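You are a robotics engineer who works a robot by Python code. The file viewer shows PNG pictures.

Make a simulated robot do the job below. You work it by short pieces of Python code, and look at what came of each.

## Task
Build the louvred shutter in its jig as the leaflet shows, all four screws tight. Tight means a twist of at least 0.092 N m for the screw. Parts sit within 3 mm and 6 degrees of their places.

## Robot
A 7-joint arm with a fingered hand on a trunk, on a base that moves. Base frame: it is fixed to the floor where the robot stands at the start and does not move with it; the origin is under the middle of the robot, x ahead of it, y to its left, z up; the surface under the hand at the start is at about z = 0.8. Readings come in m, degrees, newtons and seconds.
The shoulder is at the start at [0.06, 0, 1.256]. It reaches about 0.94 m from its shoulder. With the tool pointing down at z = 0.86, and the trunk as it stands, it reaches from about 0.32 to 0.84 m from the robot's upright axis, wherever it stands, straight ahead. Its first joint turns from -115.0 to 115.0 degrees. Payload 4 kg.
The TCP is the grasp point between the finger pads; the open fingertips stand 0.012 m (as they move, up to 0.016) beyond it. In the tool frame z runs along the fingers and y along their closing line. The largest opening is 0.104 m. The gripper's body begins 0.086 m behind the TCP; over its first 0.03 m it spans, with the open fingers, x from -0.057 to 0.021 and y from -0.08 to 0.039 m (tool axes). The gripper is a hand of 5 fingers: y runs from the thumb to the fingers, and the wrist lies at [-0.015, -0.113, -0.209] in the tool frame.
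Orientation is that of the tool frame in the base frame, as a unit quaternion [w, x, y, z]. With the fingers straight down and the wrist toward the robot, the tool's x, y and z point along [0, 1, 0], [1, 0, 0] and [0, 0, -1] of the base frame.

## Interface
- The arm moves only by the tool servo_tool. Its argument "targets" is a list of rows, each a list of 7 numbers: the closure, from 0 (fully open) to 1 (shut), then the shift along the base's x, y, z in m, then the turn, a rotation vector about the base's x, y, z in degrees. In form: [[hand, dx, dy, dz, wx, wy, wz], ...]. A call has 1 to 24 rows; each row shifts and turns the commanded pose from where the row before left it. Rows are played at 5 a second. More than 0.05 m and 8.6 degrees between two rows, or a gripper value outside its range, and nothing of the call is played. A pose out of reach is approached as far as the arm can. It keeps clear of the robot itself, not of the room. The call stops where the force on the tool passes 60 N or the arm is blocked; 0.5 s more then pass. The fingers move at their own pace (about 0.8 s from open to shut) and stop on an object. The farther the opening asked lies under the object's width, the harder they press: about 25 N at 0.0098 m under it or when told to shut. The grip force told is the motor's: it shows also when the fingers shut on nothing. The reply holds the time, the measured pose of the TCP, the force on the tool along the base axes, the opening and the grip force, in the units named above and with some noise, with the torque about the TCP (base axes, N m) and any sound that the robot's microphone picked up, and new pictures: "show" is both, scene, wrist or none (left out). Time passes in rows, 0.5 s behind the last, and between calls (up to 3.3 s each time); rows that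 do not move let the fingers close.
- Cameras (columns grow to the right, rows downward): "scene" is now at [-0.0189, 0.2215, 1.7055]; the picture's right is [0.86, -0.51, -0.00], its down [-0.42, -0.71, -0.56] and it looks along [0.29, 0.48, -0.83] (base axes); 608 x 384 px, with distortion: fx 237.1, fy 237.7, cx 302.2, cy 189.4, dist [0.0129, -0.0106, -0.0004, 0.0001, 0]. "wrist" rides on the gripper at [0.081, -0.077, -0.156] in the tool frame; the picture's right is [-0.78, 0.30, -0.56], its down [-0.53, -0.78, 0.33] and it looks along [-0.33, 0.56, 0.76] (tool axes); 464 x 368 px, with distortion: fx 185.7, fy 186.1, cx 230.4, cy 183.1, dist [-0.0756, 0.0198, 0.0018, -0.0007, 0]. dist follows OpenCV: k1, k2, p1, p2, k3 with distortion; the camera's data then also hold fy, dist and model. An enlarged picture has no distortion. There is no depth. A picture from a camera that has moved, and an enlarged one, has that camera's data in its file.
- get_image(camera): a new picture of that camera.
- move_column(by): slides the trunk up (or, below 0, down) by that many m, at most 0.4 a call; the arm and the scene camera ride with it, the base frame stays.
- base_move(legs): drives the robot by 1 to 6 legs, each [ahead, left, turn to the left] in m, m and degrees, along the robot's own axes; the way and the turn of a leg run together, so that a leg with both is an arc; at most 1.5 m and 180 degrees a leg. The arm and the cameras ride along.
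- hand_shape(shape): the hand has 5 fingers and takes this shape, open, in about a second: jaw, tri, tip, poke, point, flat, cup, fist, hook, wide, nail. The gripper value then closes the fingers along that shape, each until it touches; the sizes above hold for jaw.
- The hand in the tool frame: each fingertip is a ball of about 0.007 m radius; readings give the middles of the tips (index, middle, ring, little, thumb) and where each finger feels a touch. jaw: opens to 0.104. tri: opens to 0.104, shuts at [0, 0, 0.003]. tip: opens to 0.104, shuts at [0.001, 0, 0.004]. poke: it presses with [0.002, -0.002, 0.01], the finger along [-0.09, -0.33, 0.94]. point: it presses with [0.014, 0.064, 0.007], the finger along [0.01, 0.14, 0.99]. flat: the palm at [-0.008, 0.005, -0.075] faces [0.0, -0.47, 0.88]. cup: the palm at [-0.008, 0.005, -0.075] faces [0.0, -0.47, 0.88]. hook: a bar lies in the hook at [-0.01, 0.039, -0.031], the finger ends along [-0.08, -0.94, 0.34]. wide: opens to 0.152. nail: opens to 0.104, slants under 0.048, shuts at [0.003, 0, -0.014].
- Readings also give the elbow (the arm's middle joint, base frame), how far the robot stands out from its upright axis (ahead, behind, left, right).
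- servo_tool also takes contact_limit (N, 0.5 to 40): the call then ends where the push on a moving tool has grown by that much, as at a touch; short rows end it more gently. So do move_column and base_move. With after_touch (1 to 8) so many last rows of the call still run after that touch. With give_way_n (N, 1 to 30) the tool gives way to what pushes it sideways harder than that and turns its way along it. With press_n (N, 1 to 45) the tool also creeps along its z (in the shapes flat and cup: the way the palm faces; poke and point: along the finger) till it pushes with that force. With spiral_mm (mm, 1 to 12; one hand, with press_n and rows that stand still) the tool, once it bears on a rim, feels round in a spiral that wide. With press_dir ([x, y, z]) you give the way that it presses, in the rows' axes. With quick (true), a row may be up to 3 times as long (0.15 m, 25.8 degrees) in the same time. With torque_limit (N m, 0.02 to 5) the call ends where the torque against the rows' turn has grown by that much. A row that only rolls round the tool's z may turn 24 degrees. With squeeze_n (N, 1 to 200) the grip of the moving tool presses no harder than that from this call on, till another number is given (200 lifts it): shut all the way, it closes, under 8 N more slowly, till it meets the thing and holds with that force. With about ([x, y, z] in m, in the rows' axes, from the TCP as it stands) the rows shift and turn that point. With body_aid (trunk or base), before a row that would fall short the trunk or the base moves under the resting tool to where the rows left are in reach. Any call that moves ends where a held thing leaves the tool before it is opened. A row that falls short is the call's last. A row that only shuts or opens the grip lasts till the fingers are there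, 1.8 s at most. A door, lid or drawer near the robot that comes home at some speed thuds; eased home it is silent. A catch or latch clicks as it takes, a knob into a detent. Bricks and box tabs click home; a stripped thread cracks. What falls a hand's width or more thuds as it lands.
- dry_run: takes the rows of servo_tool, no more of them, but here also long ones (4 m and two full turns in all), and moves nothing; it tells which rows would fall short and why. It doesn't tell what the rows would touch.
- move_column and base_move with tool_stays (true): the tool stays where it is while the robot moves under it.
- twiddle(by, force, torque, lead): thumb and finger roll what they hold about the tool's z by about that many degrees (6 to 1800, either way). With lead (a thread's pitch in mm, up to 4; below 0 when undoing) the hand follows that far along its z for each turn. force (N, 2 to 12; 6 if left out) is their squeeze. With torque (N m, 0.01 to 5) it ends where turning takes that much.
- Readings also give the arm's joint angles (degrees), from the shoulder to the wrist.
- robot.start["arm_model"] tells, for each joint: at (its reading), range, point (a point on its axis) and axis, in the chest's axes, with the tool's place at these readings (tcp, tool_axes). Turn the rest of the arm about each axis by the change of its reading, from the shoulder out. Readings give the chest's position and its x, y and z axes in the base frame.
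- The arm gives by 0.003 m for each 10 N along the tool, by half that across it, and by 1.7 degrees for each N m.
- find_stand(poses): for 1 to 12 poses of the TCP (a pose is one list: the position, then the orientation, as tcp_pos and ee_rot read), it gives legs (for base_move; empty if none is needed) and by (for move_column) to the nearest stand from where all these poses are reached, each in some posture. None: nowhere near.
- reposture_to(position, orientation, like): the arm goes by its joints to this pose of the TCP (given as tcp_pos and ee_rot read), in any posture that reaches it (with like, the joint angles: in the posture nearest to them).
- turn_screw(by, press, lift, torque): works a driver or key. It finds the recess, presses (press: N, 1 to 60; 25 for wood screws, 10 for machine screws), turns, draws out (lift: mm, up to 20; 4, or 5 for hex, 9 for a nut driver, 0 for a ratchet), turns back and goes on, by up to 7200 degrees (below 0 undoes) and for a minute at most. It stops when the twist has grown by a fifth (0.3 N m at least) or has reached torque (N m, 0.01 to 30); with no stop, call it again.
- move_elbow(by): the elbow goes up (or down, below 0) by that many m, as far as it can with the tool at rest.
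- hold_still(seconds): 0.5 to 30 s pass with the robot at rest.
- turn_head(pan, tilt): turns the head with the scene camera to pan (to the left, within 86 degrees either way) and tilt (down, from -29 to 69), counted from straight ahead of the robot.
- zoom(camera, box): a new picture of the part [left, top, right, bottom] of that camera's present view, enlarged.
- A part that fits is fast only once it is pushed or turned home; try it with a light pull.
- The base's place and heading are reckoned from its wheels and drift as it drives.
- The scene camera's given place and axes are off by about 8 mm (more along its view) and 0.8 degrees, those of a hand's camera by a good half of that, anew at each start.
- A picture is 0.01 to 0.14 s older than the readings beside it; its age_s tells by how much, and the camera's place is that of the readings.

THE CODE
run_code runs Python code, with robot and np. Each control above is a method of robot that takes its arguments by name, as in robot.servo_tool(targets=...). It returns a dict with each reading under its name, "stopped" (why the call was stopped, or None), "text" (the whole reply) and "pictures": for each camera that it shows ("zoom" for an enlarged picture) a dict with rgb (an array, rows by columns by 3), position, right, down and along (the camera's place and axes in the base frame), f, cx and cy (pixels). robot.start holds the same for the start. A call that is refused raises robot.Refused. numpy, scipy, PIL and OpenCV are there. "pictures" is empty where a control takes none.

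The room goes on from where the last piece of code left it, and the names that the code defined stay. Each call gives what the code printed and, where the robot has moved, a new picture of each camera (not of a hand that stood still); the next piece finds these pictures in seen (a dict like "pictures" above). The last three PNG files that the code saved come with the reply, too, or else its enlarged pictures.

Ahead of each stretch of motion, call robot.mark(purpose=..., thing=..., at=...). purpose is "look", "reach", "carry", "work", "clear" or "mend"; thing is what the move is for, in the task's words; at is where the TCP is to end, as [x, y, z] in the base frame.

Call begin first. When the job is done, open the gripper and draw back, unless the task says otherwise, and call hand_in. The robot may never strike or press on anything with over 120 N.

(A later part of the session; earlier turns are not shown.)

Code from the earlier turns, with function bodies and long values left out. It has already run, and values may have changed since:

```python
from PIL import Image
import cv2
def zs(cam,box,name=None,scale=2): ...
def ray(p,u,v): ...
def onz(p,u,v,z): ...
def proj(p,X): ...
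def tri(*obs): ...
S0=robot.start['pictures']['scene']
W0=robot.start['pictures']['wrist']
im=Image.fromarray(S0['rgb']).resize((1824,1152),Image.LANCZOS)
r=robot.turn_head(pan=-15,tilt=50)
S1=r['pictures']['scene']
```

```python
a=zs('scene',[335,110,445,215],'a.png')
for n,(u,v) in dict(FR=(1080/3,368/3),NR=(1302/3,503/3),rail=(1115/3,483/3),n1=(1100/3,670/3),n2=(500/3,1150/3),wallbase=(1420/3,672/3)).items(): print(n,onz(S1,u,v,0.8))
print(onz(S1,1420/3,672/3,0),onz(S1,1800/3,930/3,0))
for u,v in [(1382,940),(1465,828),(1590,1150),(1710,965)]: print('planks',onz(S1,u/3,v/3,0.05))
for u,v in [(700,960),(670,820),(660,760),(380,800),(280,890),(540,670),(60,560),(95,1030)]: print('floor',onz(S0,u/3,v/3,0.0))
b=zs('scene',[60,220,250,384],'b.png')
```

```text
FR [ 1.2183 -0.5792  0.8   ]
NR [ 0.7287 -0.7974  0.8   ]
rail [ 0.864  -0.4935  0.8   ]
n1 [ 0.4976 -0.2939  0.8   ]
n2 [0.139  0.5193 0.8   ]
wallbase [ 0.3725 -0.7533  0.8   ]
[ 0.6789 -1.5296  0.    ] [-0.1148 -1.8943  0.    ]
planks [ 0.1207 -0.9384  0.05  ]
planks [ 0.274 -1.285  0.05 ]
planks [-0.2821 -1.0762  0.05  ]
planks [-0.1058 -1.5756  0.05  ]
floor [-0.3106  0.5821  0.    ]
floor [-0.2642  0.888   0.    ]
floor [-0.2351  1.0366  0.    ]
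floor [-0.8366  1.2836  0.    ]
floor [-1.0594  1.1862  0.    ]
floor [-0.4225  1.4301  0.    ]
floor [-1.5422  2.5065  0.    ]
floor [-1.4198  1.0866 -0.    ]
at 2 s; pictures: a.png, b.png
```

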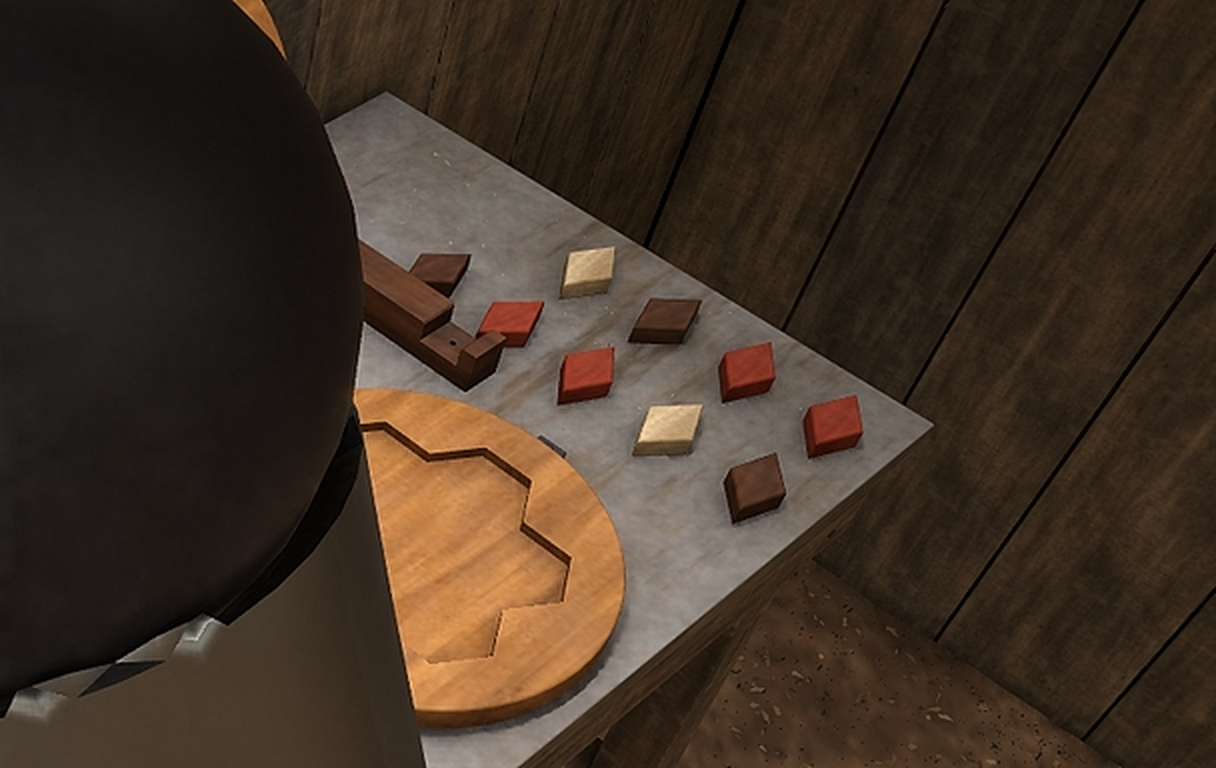

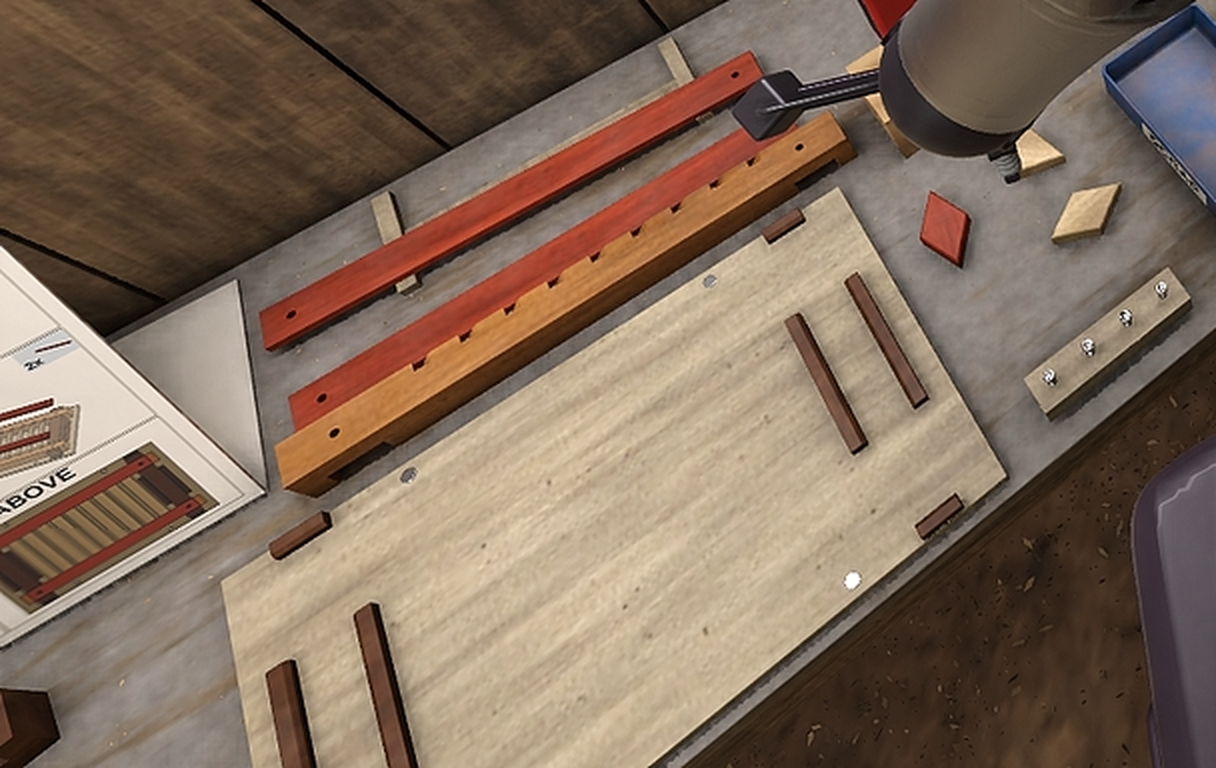

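```python
import time, pickle
src=r'''
import numpy as np,cv2,time
from PIL import Image,ImageDraw
from scipy.spatial.transform import Rotation as Rot
from scipy.optimize import least_squares
def q2R(q): return Rot.from_quat([q[1],q[2],q[3],q[0]]).as_matrix()
def R2q(R):
    q=Rot.from_matrix(R).as_quat(); return [q[3],q[0],q[1],q[2]]
def rv(v): return Rot.from_rotvec(np.radians(v)).as_matrix()
def Rz(d): return rv([0,0,d])
def projN(p,X):
    X=np.atleast_2d(np.array(X,float))-p['position']; w=X@p['along']; x=X@p['right']/w; y=X@p['down']/w
    if 'dist' in p:
        k1,k2,p1,p2,k3=p['dist']; r2=x*x+y*y; f=1+k1*r2+k2*r2*r2+k3*r2**3
        x,y=x*f+2*p1*x*y+p2*(r2+2*x*x), y*f+p1*(r2+2*y*y)+2*p2*x*y
    return np.stack([p['cx']+p['f']*x,p['cy']+p.get('fy',p['f'])*y],-1)
'''
exec(src)
AM=robot.start['arm_model']
def fk(q):
    R=np.eye(3);t=np.zeros(3);pts=[]
    for i in range(7):
        P=np.array(AM['point'][i]);ax=np.array(AM['axis'][i]);ax=ax/np.linalg.norm(ax)
        pts.append(R@P+t)
        Ri=rv(ax*(q[i]-AM['at'][i]))
        t=t+R@(P-Ri@P);R=R@Ri
    return R@np.array(AM['tcp'])+t,R@np.array(AM['tool_axes']).T,np.array(pts)
print(fk(AM['at']))
print(fk([0,0,0,0,0,0,0]))
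t=time.time();z=robot.zoom(camera='scene',box=[100,250,201,314]);print(time.time()-t,z['pictures']['zoom']['f'],z['pictures']['zoom']['rgb'].shape,z.keys())
t=time.time();z=robot.zoom(camera='wrist',box=[100,250,177,311]);print(time.time()-t,{a:b for a,b in z['pictures']['zoom'].items() if a!='rgb'},z['pictures']['zoom']['rgb'].shape)
t=time.time();z=robot.get_image(camera='wrist');print(time.time()-t,z.keys(),z['text'])
```

```text
(array([ 0.4067,  0.2246, -0.1973]), array([[ 0.    ,  1.    ,  0.001 ],
       [ 1.    ,  0.    ,  0.0017],
       [ 0.0017,  0.001 , -1.    ]]), array([[ 0.0589, -0.0016, -0.0998],
       [ 0.0588, -0.0018,  0.0002],
       [ 0.0936,  0.0252,  0.0955],
       [ 0.1746,  0.0881,  0.318 ],
       [ 0.2125,  0.1269,  0.22  ],
       [ 0.293 ,  0.2093,  0.0118],
       [ 0.3352,  0.2094, -0.0441]]))
(array([0.0933, 0.0118, 0.9356]), array([[ 0.0001, -0.7992,  0.601 ],
       [ 1.    , -0.0008, -0.0013],
       [ 0.0015,  0.601 ,  0.7992]]), array([[ 0.0589, -0.0016, -0.0998],
       [ 0.0588, -0.0018,  0.0002],
       [ 0.0588, -0.0019,  0.1052],
       [ 0.0586, -0.0023,  0.3502],
       [ 0.0585, -0.0024,  0.4622],
       [ 0.0583, -0.0028,  0.7001],
       [ 0.0582, -0.0029,  0.7702]]))
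1.220444679260254 1424.6 (384, 608, 3) dict_keys(['stopped', 'text', '6.01 times; it has an f, cx and cy of its own', 'pictures'])
0.6290066242218018 {'position': array([0.3315, 0.3094, 1.212 ]), 'right': array([ 0.2972, -0.7753,  0.5574]), 'down': array([-0.7772, -0.5355, -0.3304]), 'along': array([ 0.5546, -0.335 , -0.7617]), 'f': 1030.0, 'cx': 764.0, 'cy': -374.1, 'age_s': 0.019} (374, 464, 3)
0.654742956161499 dict_keys(['stopped', 'text', 'taken', 'pictures']) taken
at 2 s; pictures: 019_zoom.png, 020_zoom.png
```

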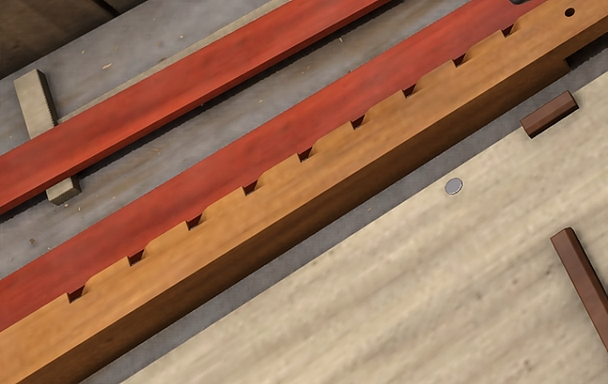

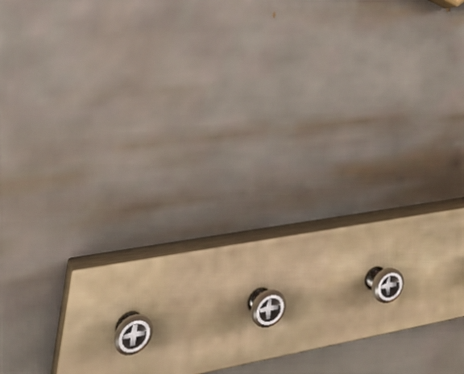

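```python
src2=r'''
CAMSZ={'scene':(608,384),'wrist':(464,368)}
PICS={}
def mosaic(cam,box,mag=6,name=None):
    W,H=CAMSZ[cam]; tw,th=W/mag,H/mag
    l,t,r,b=[float(v) for v in box]
    l=max(0,l);t=max(0,t);r=min(W,r);b=min(H,b)
    nx=max(1,int(np.ceil((r-l-tw)/(tw*0.9)-1e-6))+1); ny=max(1,int(np.ceil((b-t-th)/(th*0.9)-1e-6))+1)
    xs=np.linspace(l,r-tw,nx) if nx>1 else [(l+r-tw)/2]; ys=np.linspace(t,b-th,ny) if ny>1 else [(t+b-th)/2]
    tiles=[]
    for y in ys:
        for x in xs:
            x=min(max(x,0),W-tw);y=min(max(y,0),H-th)
            tiles.append(robot.zoom(camera=cam,box=[float(x),float(y),float(x+tw),float(y+th)])['pictures']['zoom'])
    f=mag*(237.1 if cam=='scene' else 185.7)
    ex=np.array([[(-p['cx'])/p['f'],(-p['cy'])/p['f'],(p['rgb'].shape[1]-1-p['cx'])/p['f'],(p['rgb'].shape[0]-1-p['cy'])/p['f']] for p in tiles])
    x0,y0=ex[:,0].min(),ex[:,1].min();x1,y1=ex[:,2].max(),ex[:,3].max()
    w,h=int((x1-x0)*f)+1,int((y1-y0)*f)+1;cx,cy=-x0*f,-y0*f
    acc=np.zeros((h,w,3),np.float32);ws=np.zeros((h,w),np.float32)
    for p in tiles:
        s=f/p['f'];M=np.array([[s,0,cx-s*p['cx']],[0,s,cy-s*p['cy']]])
        hh,ww=p['rgb'].shape[:2]
        wt=np.minimum.outer(np.minimum(np.arange(hh),np.arange(hh)[::-1]),np.minimum(np.arange(ww),np.arange(ww)[::-1])).astype(np.float32).clip(0,15)+1e-3
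        wt=cv2.warpAffine(wt,M,(w,h));acc+=cv2.warpAffine(p['rgb'].astype(np.float32),M,(w,h),flags=cv2.INTER_CUBIC,borderMode=cv2.BORDER_REPLICATE)*wt[...,None];ws+=wt
    out=dict(rgb=(acc/np.maximum(ws,1e-6)[...,None]).clip(0,255).astype(np.uint8),f=f,cx=cx,cy=cy,cam=cam)
    out['position']=np.mean([p['position'] for p in tiles],0)
    R=np.mean([np.stack([p['right'],p['down'],p['along']],1) for p in tiles],0);U,_,V=np.linalg.svd(R);R=U@V
    out['right'],out['down'],out['along']=R.T
    if name: PICS[name]=out
    return out
def xf(p,R,t):
    q=dict(p);q['position']=R@p['position']+t
    for k in('right','down','along'): q[k]=R@p[k]
    return q
def corr(p,c):
    q=dict(p);R=np.stack([p['right'],p['down'],p['along']],1)
    q['position']=p['position']+R@np.array(c[:3]);q['right'],q['down'],q['along']=(R@rv(c[3:6])).T
    return q
def ortho(p,ar,br,z,res=0.0005,name=None,grid=0.01,segs=None,pts=None):
    # plan view: up=+a, left=+b
    A=np.arange(ar[1],ar[0],-res);B=np.arange(br[1],br[0],-res)
    aa,bb=np.meshgrid(A,B,indexing='ij');X=np.stack([aa,bb,np.full_like(aa,z)],-1).reshape(-1,3)
    uv=projN(p,X).reshape(len(A),len(B),2).astype(np.float32)
    im=cv2.remap(p['rgb'],uv[...,0],uv[...,1],cv2.INTER_CUBIC)
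    if name:
        I=Image.fromarray(im);d=ImageDraw.Draw(I)
        if grid:
            for a in np.arange(np.ceil(ar[0]/grid)*grid,ar[1],grid):
                y=(ar[1]-a)/res;d.line([0,y,8,y],fill='cyan');d.text((10,y-5),'%.3f'%a,fill='cyan')
            for i,b in enumerate(np.arange(np.ceil(br[0]/grid)*grid,br[1],grid)):
                x=(br[1]-b)/res;d.line([x,0,x,8],fill='cyan');d.text((x-14,10+10*(i%2)),'%.3f'%b,fill='cyan')
        def px(X):
            o=p['position'];X=np.array(X,float);Y=o+(X-o)*(z-o[2])/(X[2]-o[2]);return ((br[1]-Y[1])/res,(ar[1]-Y[0])/res)
        for s in (segs if segs is not None else []): d.line([*px(s[0]),*px(s[1])],fill='lime')
        for s in (pts if pts is not None else []):
            x,y=px(s);d.line([x-4,y,x+4,y],fill='lime');d.line([x,y-4,x,y+4],fill='lime')
        I.save(name)
    return im
def show(p,name,box=None,scale=1,segs=None,pts=None,ticks=100,gain=1):
    h,w=p['rgb'].shape[:2]
    if box is None: box=[0,0,w,h]
    l,t,r,b=[int(v) for v in box]
    rgb=p['rgb'] if gain==1 else (255*(p['rgb']/255.)**(1/gain)).astype(np.uint8)
    I=Image.fromarray(rgb).crop((l,t,r,b)).resize((int((r-l)*scale),int((b-t)*scale)),Image.BICUBIC);d=ImageDraw.Draw(I)
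    T=lambda uv:((uv[0]-l+.5)*scale-.5,(uv[1]-t+.5)*scale-.5)
    if ticks:
        for x in range(-(-l//ticks)*ticks,r,ticks): X=T((x,0))[0];d.line([X,0,X,8],fill='cyan');d.text((X+2,8),str(x),fill='cyan')
        for y in range(-(-t//ticks)*ticks,b,ticks): Y=T((0,y))[1];d.line([0,Y,8,Y],fill='cyan');d.text((10,Y-5),str(y),fill='cyan')
    for s in (segs if segs is not None else []):
        uv=projN(p,s);d.line([*T(uv[0]),*T(uv[1])],fill='lime')
    for s in (pts if pts is not None else []):
        x,y=T(projN(p,s)[0]);d.line([x-5,y,x+5,y],fill='lime');d.line([x,y-5,x,y+5],fill='lime')
    if name: I.save(name)
    return I
'''
exec(src2)
t=time.time()
m=mosaic('scene',[60,195,320,384],name='s1');print(time.time()-t,m['rgb'].shape)
m=mosaic('wrist',[0,40,300,360],name='w0');print(time.time()-t,m['rgb'].shape)
TH=24.8
B0=Rz(-TH)
ortho(xf(PICS['s1'],B0,0),[0.30,0.90],[-0.15,0.75],0.81,0.0006,'a.png',0.05)
ortho(xf(PICS['w0'],B0,0),[0.30,0.90],[-0.35,0.55],0.81,0.0006,'b.png',0.05)
```

```text
12.31530213356018 (1146, 1578, 3)
48.265774726867676 (2066, 1941, 3)
at 2 s; pictures: a.png, b.png
```

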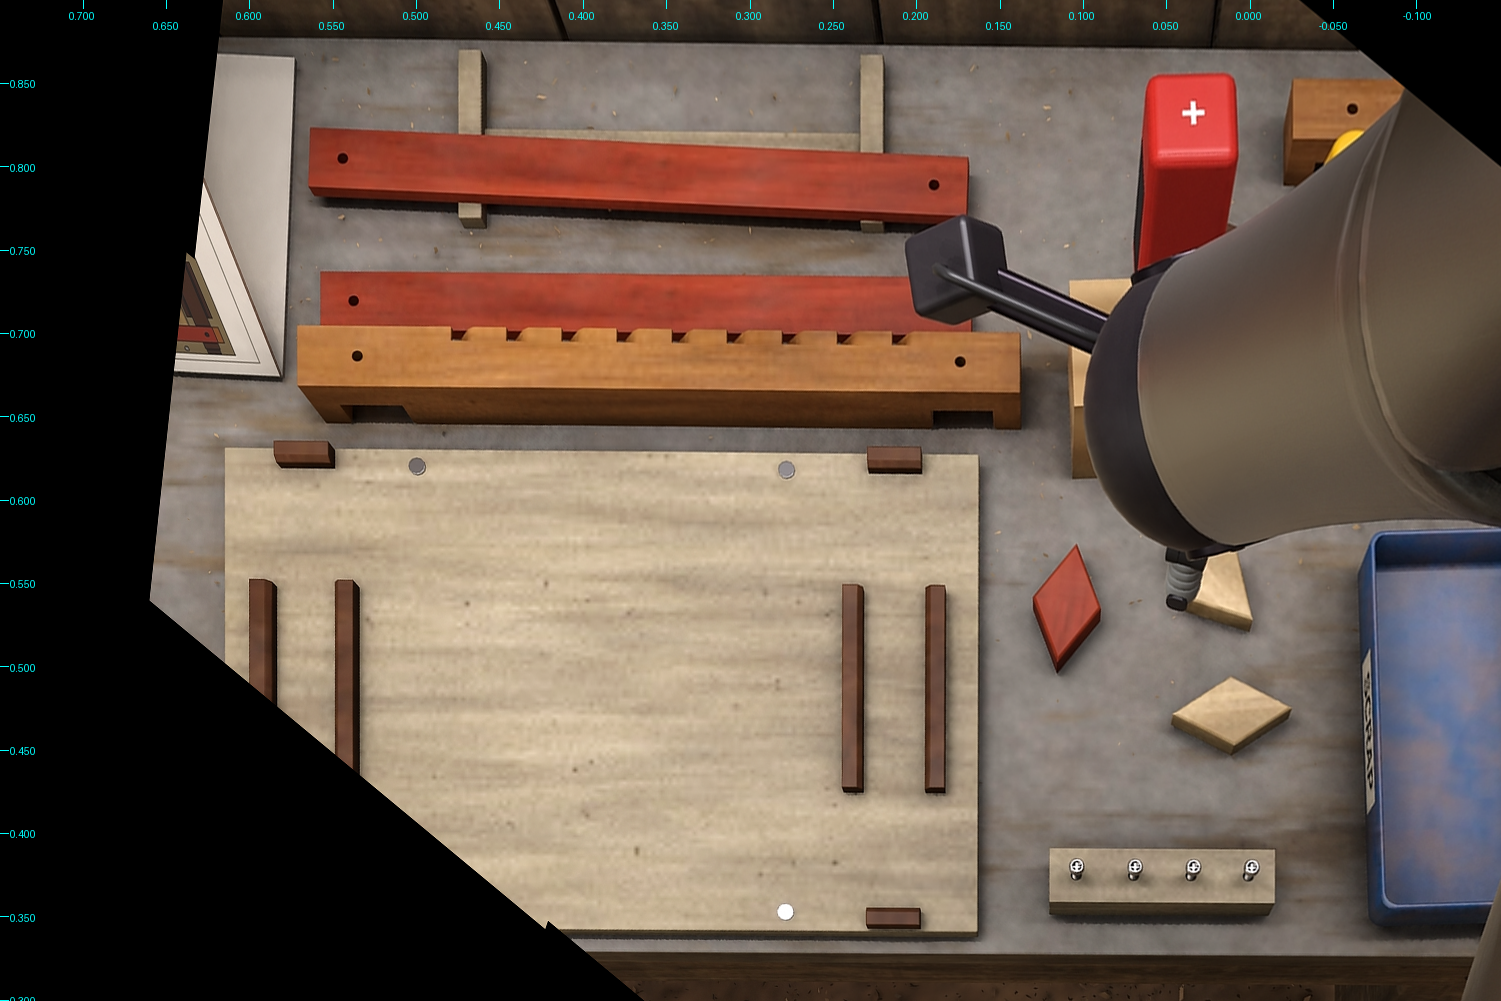

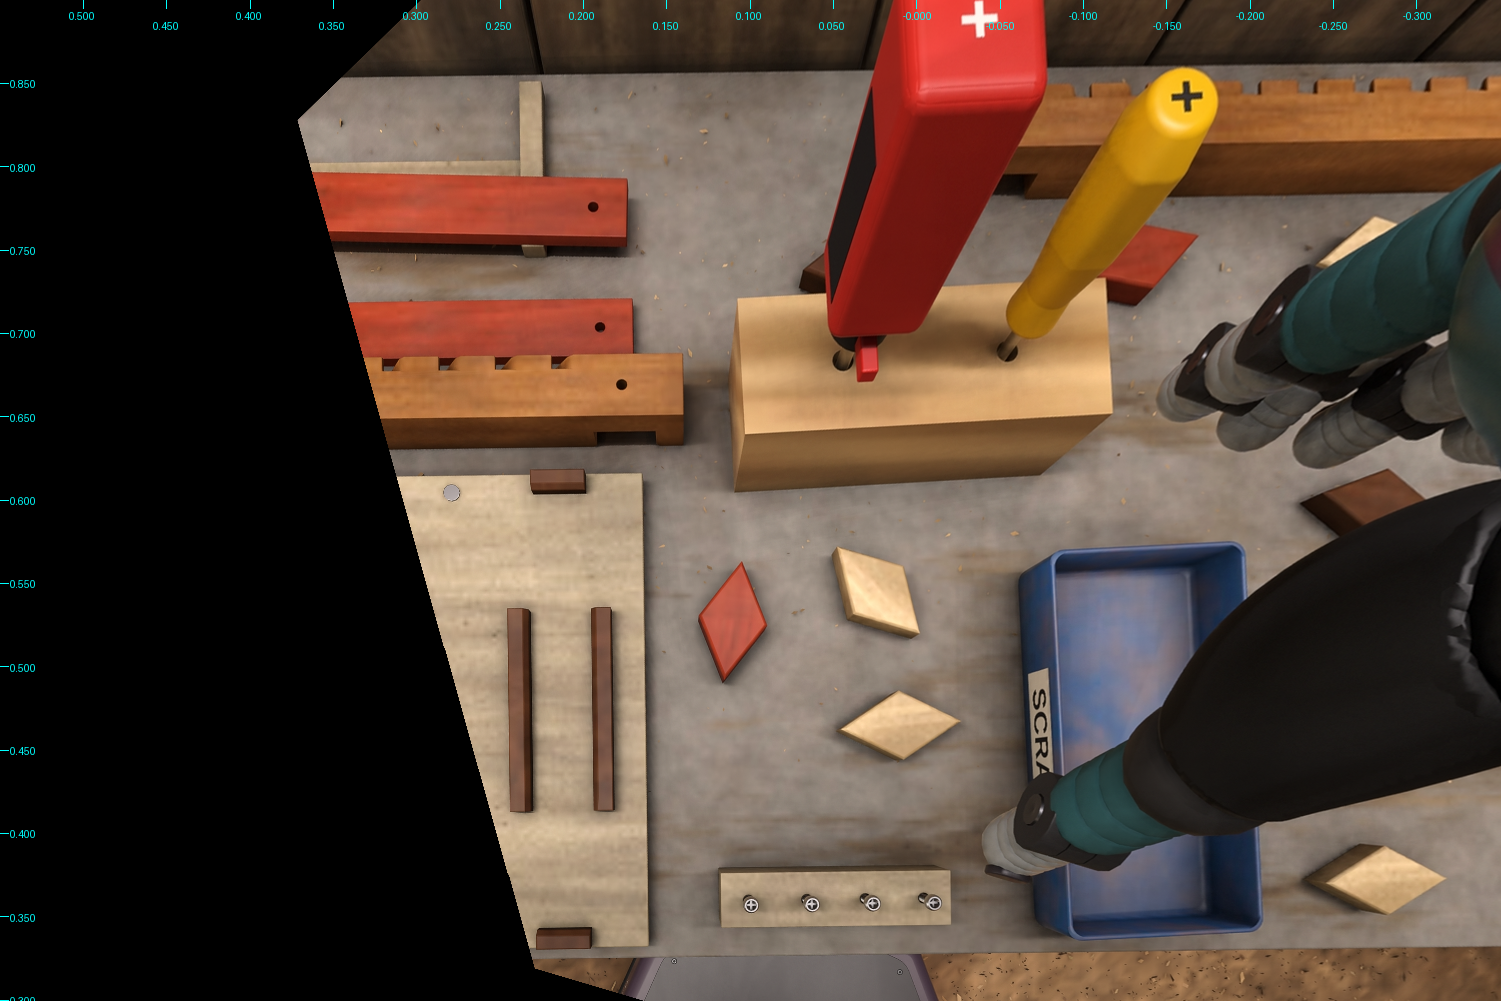

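```python
def leg_to(cur,goal):
    # cur, goal: x,y,heading(deg) in odometry frame
    dth=goal[2]-cur[2];d=np.array([goal[0]-cur[0],goal[1]-cur[1],0])
    h=np.radians(dth)/2;s=np.sin(h)/h if abs(h)>1e-6 else 1
    v=Rz(-(cur[2]+dth/2))@d/s
    return [float(v[0]),float(v[1]),float(dth)]
g=Rz(TH)@np.array([0.015,-0.50,0])
leg=leg_to(r['robot x, y, heading'],[g[0],g[1],TH]);print(leg)
robot.mark(purpose='reach',thing='rail',at=list(Rz(TH)@np.array([0.425,-0.272,1.057])))
r=robot.base_move(legs=[leg]);print(r['text'])
S2=r['pictures']['scene']
show(S2,'a.png',scale=2.5)
```

```text
[0.12379089521390209, -0.4918187294324193, 24.900000000000002]
time: 4.7
tcp_pos: [0.4985, -0.0671, 1.0572]
ee_rot: [0.0, 0.537, 0.844, -0.001]
ft_force: [0.1, -0.5, -0.2]
torque: [0.0, 0.04, 0.01]
opening: 0.1038
grasp_force: 0.1
shape: jaw
fingertips: [[0.0058, 0.0578, 0.0035], [-0.0107, 0.0599, 0.0037], [-0.0274, 0.0592, 0.0003], [-0.0429, 0.0571, -0.0195], [-0.0009, -0.0588, 0.0014]]
joint angles: [-37.9, 24.9, 4.7, 126.3, -91.5, 25.5, 126.5]
elbow: [0.3474, -0.289, 1.5726]
trunk travel left (down, up): [-0.836, 0.154]
robot x, y, heading: [0.2264, -0.4468, 25.1]
stands out: [0.485, 0.276, 0.276, 0.276]
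chest position: [0.2253, -0.4443, 1.2558]
chest axes: [[0.9059, 0.4236, -0.0013], [-0.4236, 0.9059, 0.0001], [0.0012, 0.0004, 1.0]]
head pan, tilt: [-14.9, 50.0]
at 5 s; pictures: scene, wrist, a.png
```

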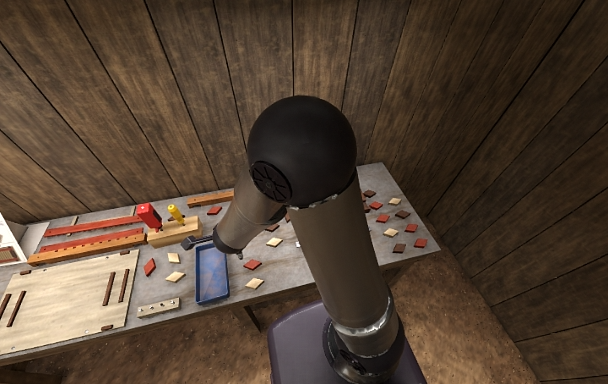

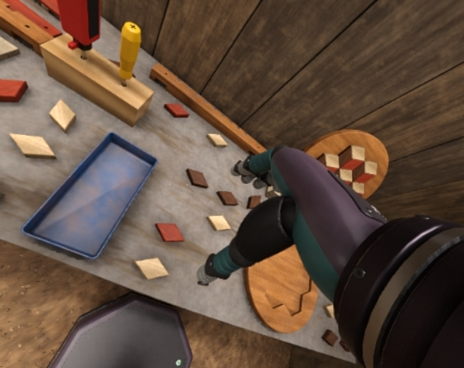

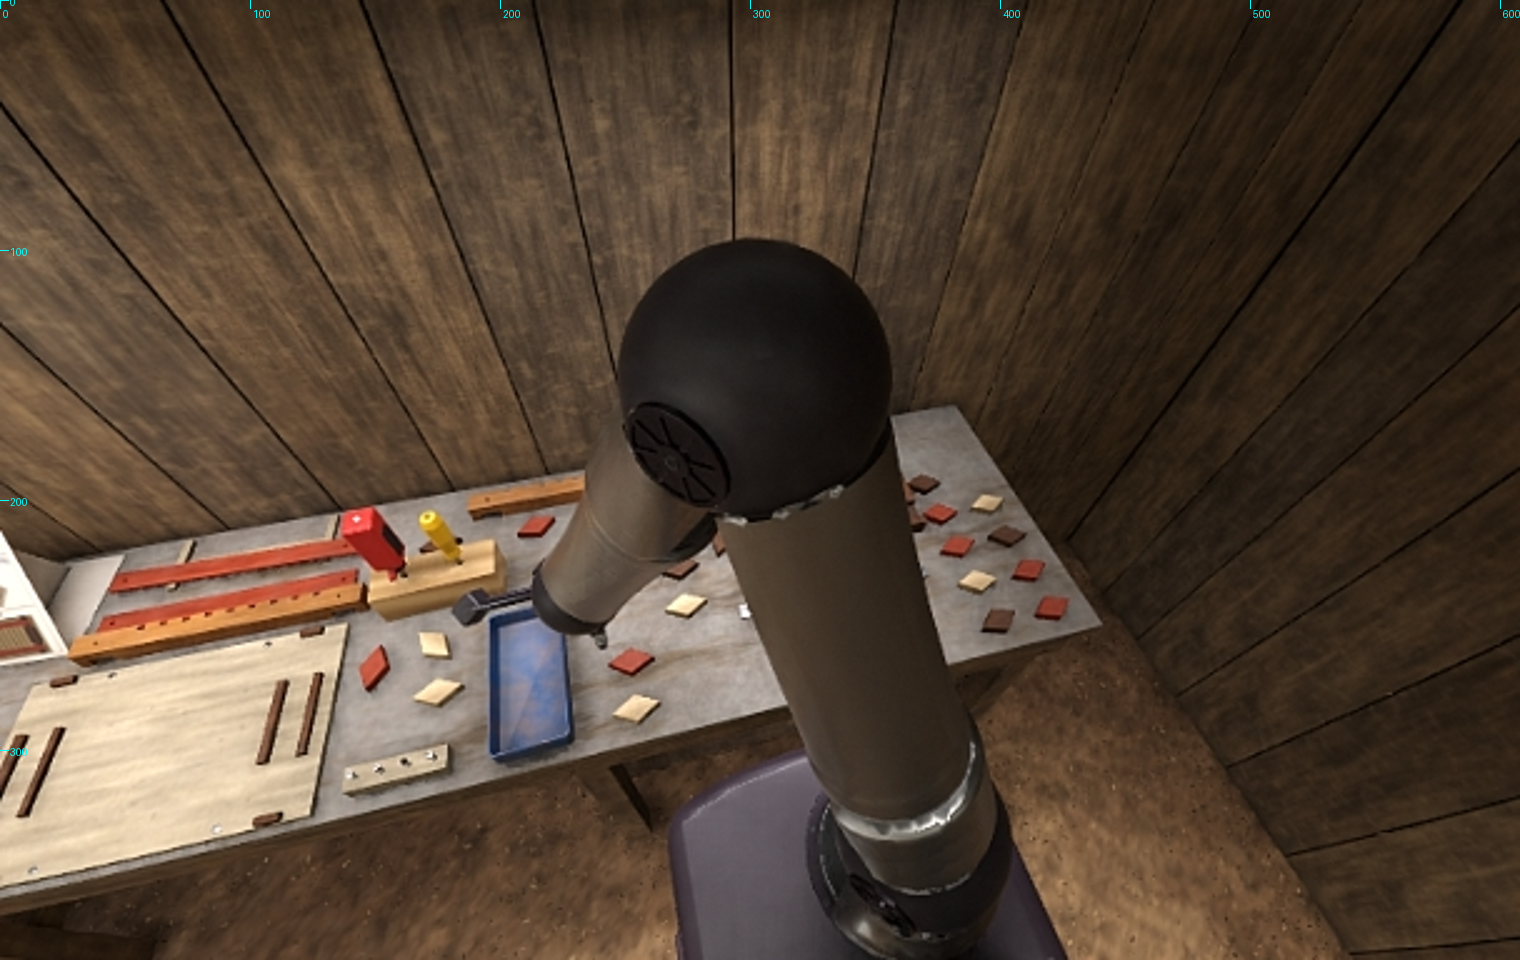

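```python
m=mosaic('wrist',[20,0,400,230],mag=4,name='w1')
show(m,'a.png',scale=0.8)
m=mosaic('scene',[0,180,250,360],name='s2')
ortho(xf(PICS['s2'],B0,0),[0.30,0.90],[-0.35,0.65],0.81,0.0007,'b.png',0.05)
show(PICS['w0'],'c.png',scale=0.6)
```

```text
at 5 s; pictures: a.png, b.png, c.png
```

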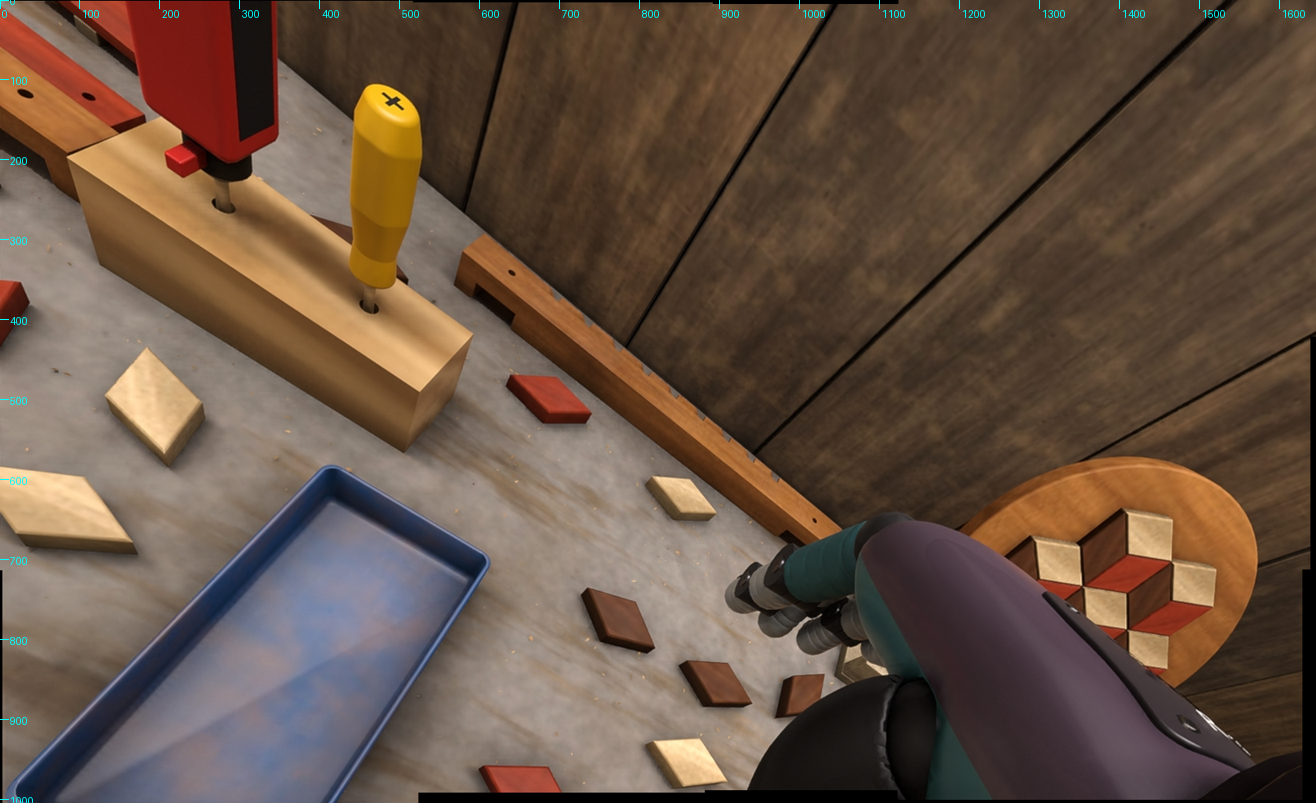

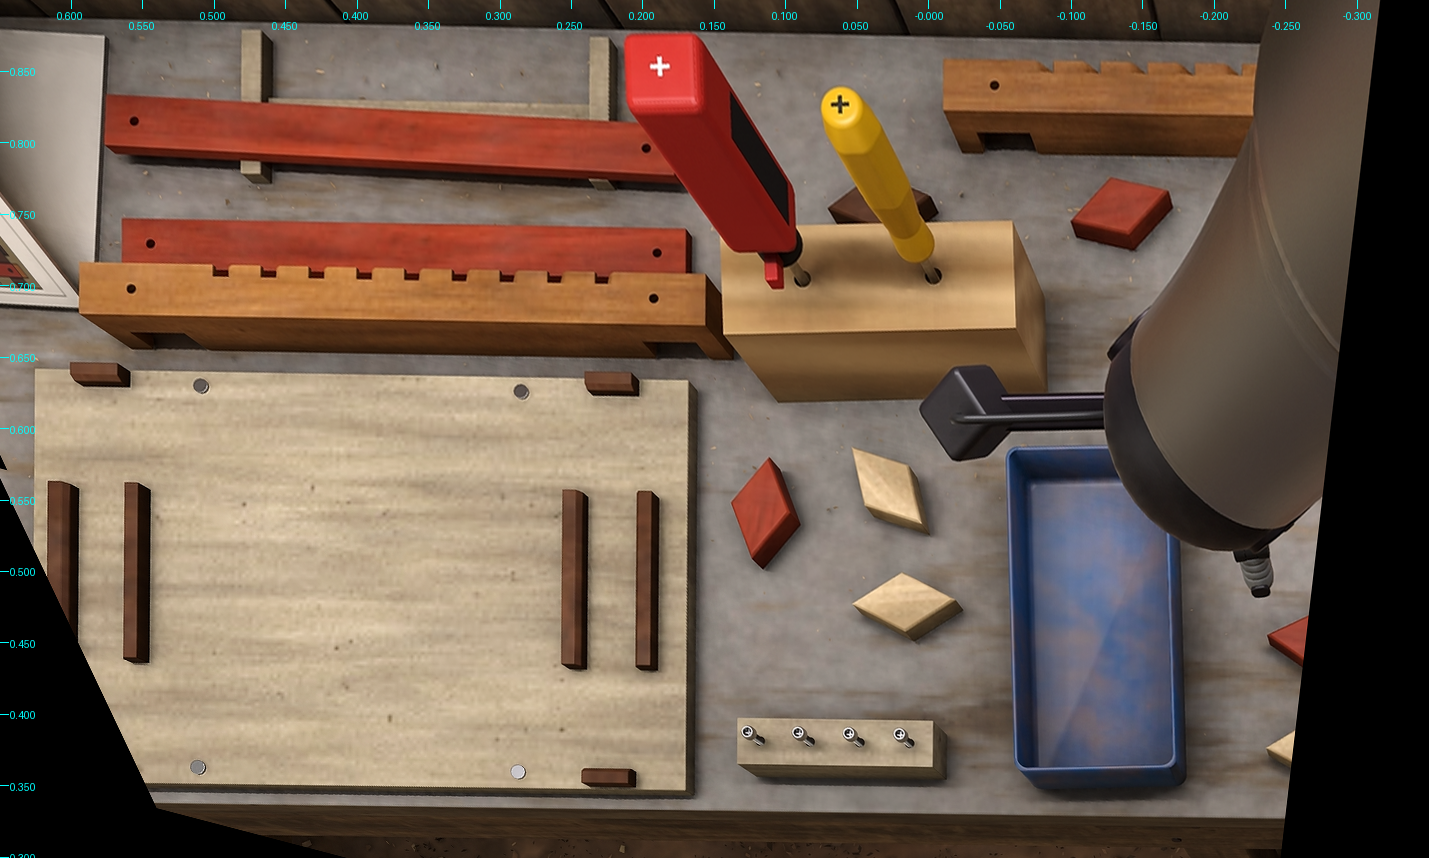

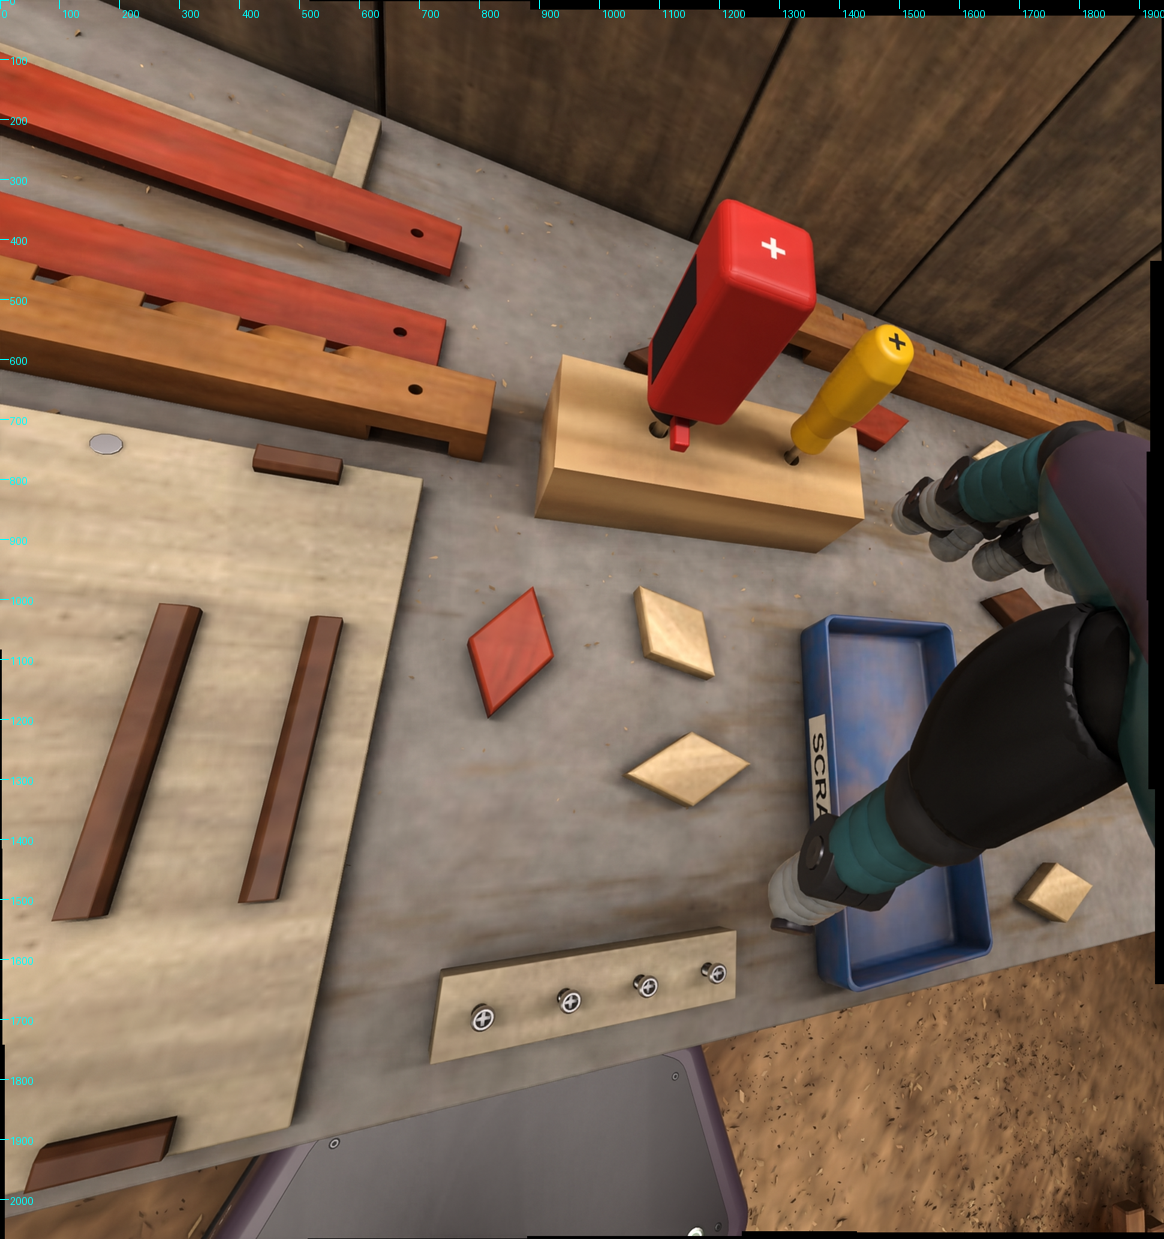

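```python
W1=seen['wrist']
show(W0,'a.png',[300,100,400,200],8,ticks=10)
show(W1,'b.png',[290,115,400,215],8,ticks=10)
```

```text
at 5 s; pictures: a.png, b.png
```

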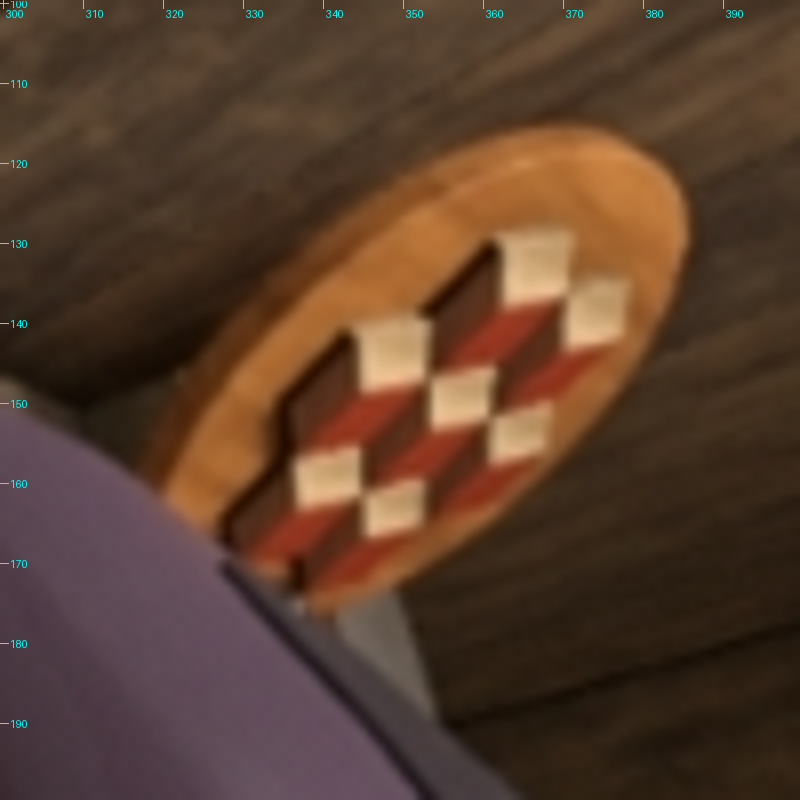

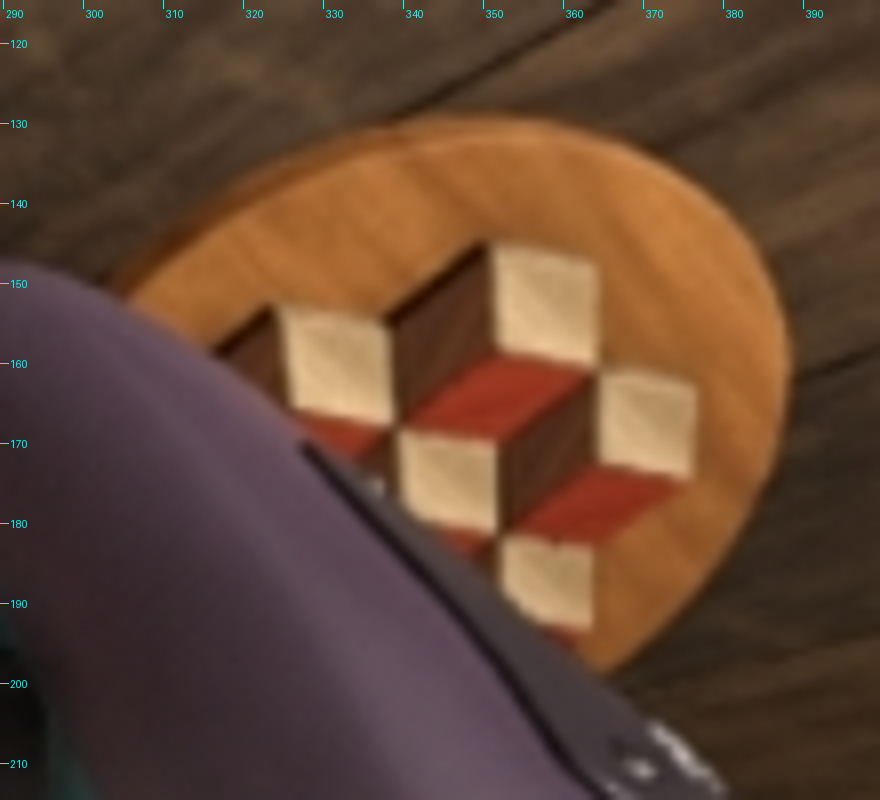

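```python
P=[]
for (u0,v0,u1,v1) in [(366.3,133,357.5,152.5),(374,138.7,370.3,167.5),(348.5,143.7,331.7,160.3),(357,149,345.5,174.5),(364.5,153.5,358,187)]:
    X,e=tri((W0,u0,v0),(W1,u1,v1));P.append(B0@X);print(B0@X,np.array(e))
P=np.array(P);c=P.mean(0);n=np.linalg.svd(P-c)[2][2];print(c,n)
W1b=xf(W1,B0,0)
for u,v in [(305,152),(320,139),(350,131),(378,140),(388,160),(380,181),(366,198)]:
    o,d=ray(W1b,u,v);print(o+d*((c-o)@n)/(d@n))
w0=xf(PICS['w0'],B0,0);w1=xf(PICS['w1'],B0,0)
print('yellow top',tri((w0,897/.6,342/.6),(w1,392/.8,101/.8)))
print('yellow hole',tri((w0,792/.6,457/.6),(w1,369/.8,306/.8)))
print('red hole',tri((w0,659/.6,430/.6),(w1,224/.8,206/.8)))
print('stile hole',tri((w0,415/.6,389/.6),(w1,25/.8,94/.8)))
print('strip hole',tri((w0,400/.6,331/.6),(w1,89/.8,97/.8)))
print('block corner',tri((w0,818/.6,552/.6),(w1,403/.8,452/.8)))
```

```text
[ 0.8129 -0.5957  1.0539] [0.0001 0.0001]
[ 0.8158 -0.6739  1.0536] [0.0006 0.0006]
[ 0.7872 -0.5613  0.9953] [0.0006 0.0006]
[ 0.7882 -0.6373  0.995 ] [0.0005 0.0005]
[ 0.79   -0.7131  0.9952] [0.0002 0.0002]
[ 0.7988 -0.6363  1.0186] [-0.9141 -0.0211  0.4049]
[ 0.7708 -0.4793  0.9634]
[ 0.7918 -0.4791  1.0109]
[ 0.82   -0.5217  1.0724]
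[ 0.8374 -0.6048  1.1072]
[ 0.835  -0.6895  1.0976]
[ 0.8151 -0.7462  1.0495]
[ 0.7891 -0.779   0.9893]
yellow top (array([ 0.6545, -0.0233,  0.9929]), [np.float64(0.00015562067644316716), np.float64(0.00015562067644304118)])
yellow hole (array([ 0.6531, -0.0263,  0.8672]), [np.float64(0.0003828176623721611), np.float64(0.00038281766237207817)])
red hole (array([0.6481, 0.058 , 0.8668]), [np.float64(6.91465639228226e-05), np.float64(6.91465639227301e-05)])
stile hole (array([0.6568, 0.1756, 0.8318]), [np.float64(0.00010243887712830106), np.float64(0.00010243887712821218)])
strip hole (array([0.7092, 0.1912, 0.8034]), [np.float64(0.000196886338160722), np.float64(0.00019688633816068737)])
block corner (array([ 0.6204, -0.0804,  0.7996]), [np.float64(0.0009601077995258012), np.float64(0.0009601077995256047)])
at 5 s; pictures: none, as the robot has not moved
```

```python
src3=r'''
from scipy.spatial.transform import Slerp
class G: pass
g=G();g.Rw=Rz(-24.8);g.tw=np.zeros(3);g.grip=0.0;g.last=None;g.cal={'wrist':np.zeros(6),'scene':np.zeros(6)};g.log=[]
def upd(r):
    if 'tcp_pos' in r: g.last=r
    return r
def pose(r=None):
    r=r or g.last
    return g.Rw@np.array(r['tcp_pos'])+g.tw, g.Rw@q2R(r['ee_rot'])
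def toodo(X): return g.Rw.T@(np.array(X,float)-g.tw)
def wp(p):  # picture in the bench frame, with mount correction
    cam=p.get('cam') or ('scene' if p['rgb'].shape[1]==608 else 'wrist')
    return xf(corr(p,g.cal[cam]),p.get('Rw',g.Rw),p.get('tw',g.tw))
def tool(yaw,tilt_y=0,tilt_x=0):
    # yaw: heading of tool y from +a (deg). tilt_y about tool y, tilt_x about tool x
    R=Rz(yaw)@np.array([[0,1,0],[1,0,0],[0,0,-1.]])
    return R@rv([0,tilt_y,0])@rv([tilt_x,0,0])
def opn(w): return float(np.clip(1-w/0.104,0,1))
def mark(purpose,thing,at): robot.mark(purpose=purpose,thing=thing,at=[float(v) for v in toodo(at)])
def plan(wps,vmax=0.045,amax=7.8,blend=0.03,ease=2,start=None,vend=None):
    p0,R0=start or pose();P=[p0];Rs=[R0];Gs=[g.grip]
    for w in wps:
        P.append(np.array(w[0],float));Rs.append(w[1] if len(w)>1 and w[1] is not None else Rs[-1]);Gs.append(w[2] if len(w)>2 and w[2] is not None else Gs[-1])
    P=np.array(P);RR=Rot.from_matrix(np.array(Rs))
    c=[max(np.linalg.norm(P[i+1]-P[i])/vmax,np.degrees((RR[i+1]*RR[i].inv()).magnitude())/amax,1e-3) for i in range(len(P)-1)]
    T=np.r_[0,np.cumsum(c)];sl=Slerp(T,RR);tot=T[-1]
    def lin(t): return np.array([np.interp(t,T,P[:,k]) for k in range(3)])
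    def pos(t):
        for i in range(1,len(P)-1):
            h=min(blend/vmax,c[i-1]/2,c[i]/2)
            if h>1e-6 and abs(t-T[i])<h:
                s=(t-T[i]+h)/(2*h);return (1-s)**2*lin(T[i]-h)+2*s*(1-s)*P[i]+s*s*lin(T[i]+h)
        return lin(t)
    n=1
    while True:
        w=np.array([min(1,(i+1)/(ease+1),(n-i)/(ease+1)) for i in range(n)])
        if w.sum()>=tot-1e-9: break
        n+=1
    ts=np.minimum(np.cumsum(w)/w.sum()*tot,tot)
    rows=[];pp,Rp=P[0],RR[0];poses=[]
    for t in ts:
        p,R=pos(t),sl(t)
        rows.append([float(np.interp(t,T,Gs)),*(g.Rw.T@(p-pp)).tolist(),*(g.Rw.T@np.degrees((R*Rp.inv()).as_rotvec())).tolist()]);pp,Rp=p,R;poses.append((p,R.as_matrix()))
    g.poses=poses
    return rows
def brief(r):
    p,R=pose(r);F=g.Rw@np.array(r['ft_force']);M=g.Rw@np.array(r['torque'])
    known={'time','tcp_pos','ee_rot','ft_force','torque','opening','grasp_force','shape','fingertips','joint angles','elbow','trunk travel left (down, up)','robot x, y, heading','stands out','chest position','chest axes','head pan, tilt'}
    ex=[l for l in r['text'].split('\n') if l.split(':')[0] not in known]
    print('t',r['time'],'p',p,'y',R[:,1].round(3),'z',R[:,2].round(3),'F',F.round(1),'M',M.round(2),'open',r['opening'],'grip',r['grasp_force'],'q',r['joint angles'],'| stop:',r['stopped'],'|',' ; '.join(ex))
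def play(rows,quiet=False,**kw):
    k=int(np.ceil(len(rows)/24));sz=int(np.ceil(len(rows)/k))
    for i in range(0,len(rows),sz):
        r=upd(robot.servo_tool(targets=rows[i:i+sz],**kw));g.grip=rows[min(i+sz,len(rows))-1][0];g.log.append(r['text'])
        if r['stopped']: break
    if not quiet: brief(r)
    return r
def go(wps,kw={},**pk): return play(plan(wps,**pk),**kw)
def dry(wps,**pk):
    rows=plan(wps,**pk)
    if len(rows)>24:
        pk=dict(pk);pk['vmax']=pk.get('vmax',0.045)*len(rows)/20;pk['amax']=pk.get('amax',7.8)*len(rows)/20;pk['ease']=0;rows=plan(wps,**pk)
    print(len(rows),robot.dry_run(targets=rows)['text'])
def snap(cam,box,name,mag=6):
    m=mosaic(cam,box,mag,name);m['Rw']=g.Rw.copy();m['tw']=g.tw.copy();m['r']={k:v for k,v in g.last.items() if k!='pictures'};return m
def boxof(cam,pts,pad=6):
    p=wp(dict(robot.get_image(camera=cam)['pictures'][cam],cam=cam));uv=projN(p,pts)
    return [uv[:,0].min()-pad,uv[:,1].min()-pad,uv[:,0].max()+pad,uv[:,1].max()+pad]
def look(cam,pts,name,mag=6,pad=6): return wp(snap(cam,boxof(cam,pts,pad),name,mag))
def boxpts(a,b,z): return np.array([[x,y,w] for x in a for y in b for w in z])
'''
exec(src3)
upd(r);print(pose())
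ab=xf(a,B0,0)
for u,v,z in [(467,389,0.8),(495,370,0.8),(360,316,0.8),(452,343,0.816),(421,324,0.832),(452,299,0.832),(360,240,0.832)]: print(onz(ab,u/2,v/2,z))
Rr=tool(-90,15);print(Rr)
dry([([0.53,-0.77,1.0],Rr,opn(0.065)),([0.68,-0.81,0.90],),([0.68,-0.81,0.825],)])
```

```text
(array([ 0.4244, -0.27  ,  1.0572]), array([[-0.0047,  1.    , -0.0017],
       [ 1.    ,  0.0046, -0.0011],
       [-0.0011, -0.0017, -1.    ]]))
[ 0.5693 -0.792   0.8   ]
[ 0.5692 -0.8248  0.8   ]
[ 0.6766 -0.7917  0.8   ]
[ 0.6007 -0.8068  0.816 ]
[ 0.6201 -0.7888  0.832 ]
[ 0.6239 -0.829   0.832 ]
[ 0.7165 -0.8277  0.832 ]
[[ 0.9659  0.      0.2588]
 [ 0.     -1.      0.    ]
 [ 0.2588  0.     -0.9659]]
20 every row is in reach
fingertips at the last pose, as now bent (base frame): [[0.987, -0.501, 0.824], [0.973, -0.508, 0.819], [0.957, -0.516, 0.818], [0.939, -0.522, 0.833], [0.933, -0.397, 0.824]]
at 5 s; pictures: scene, wrist
```

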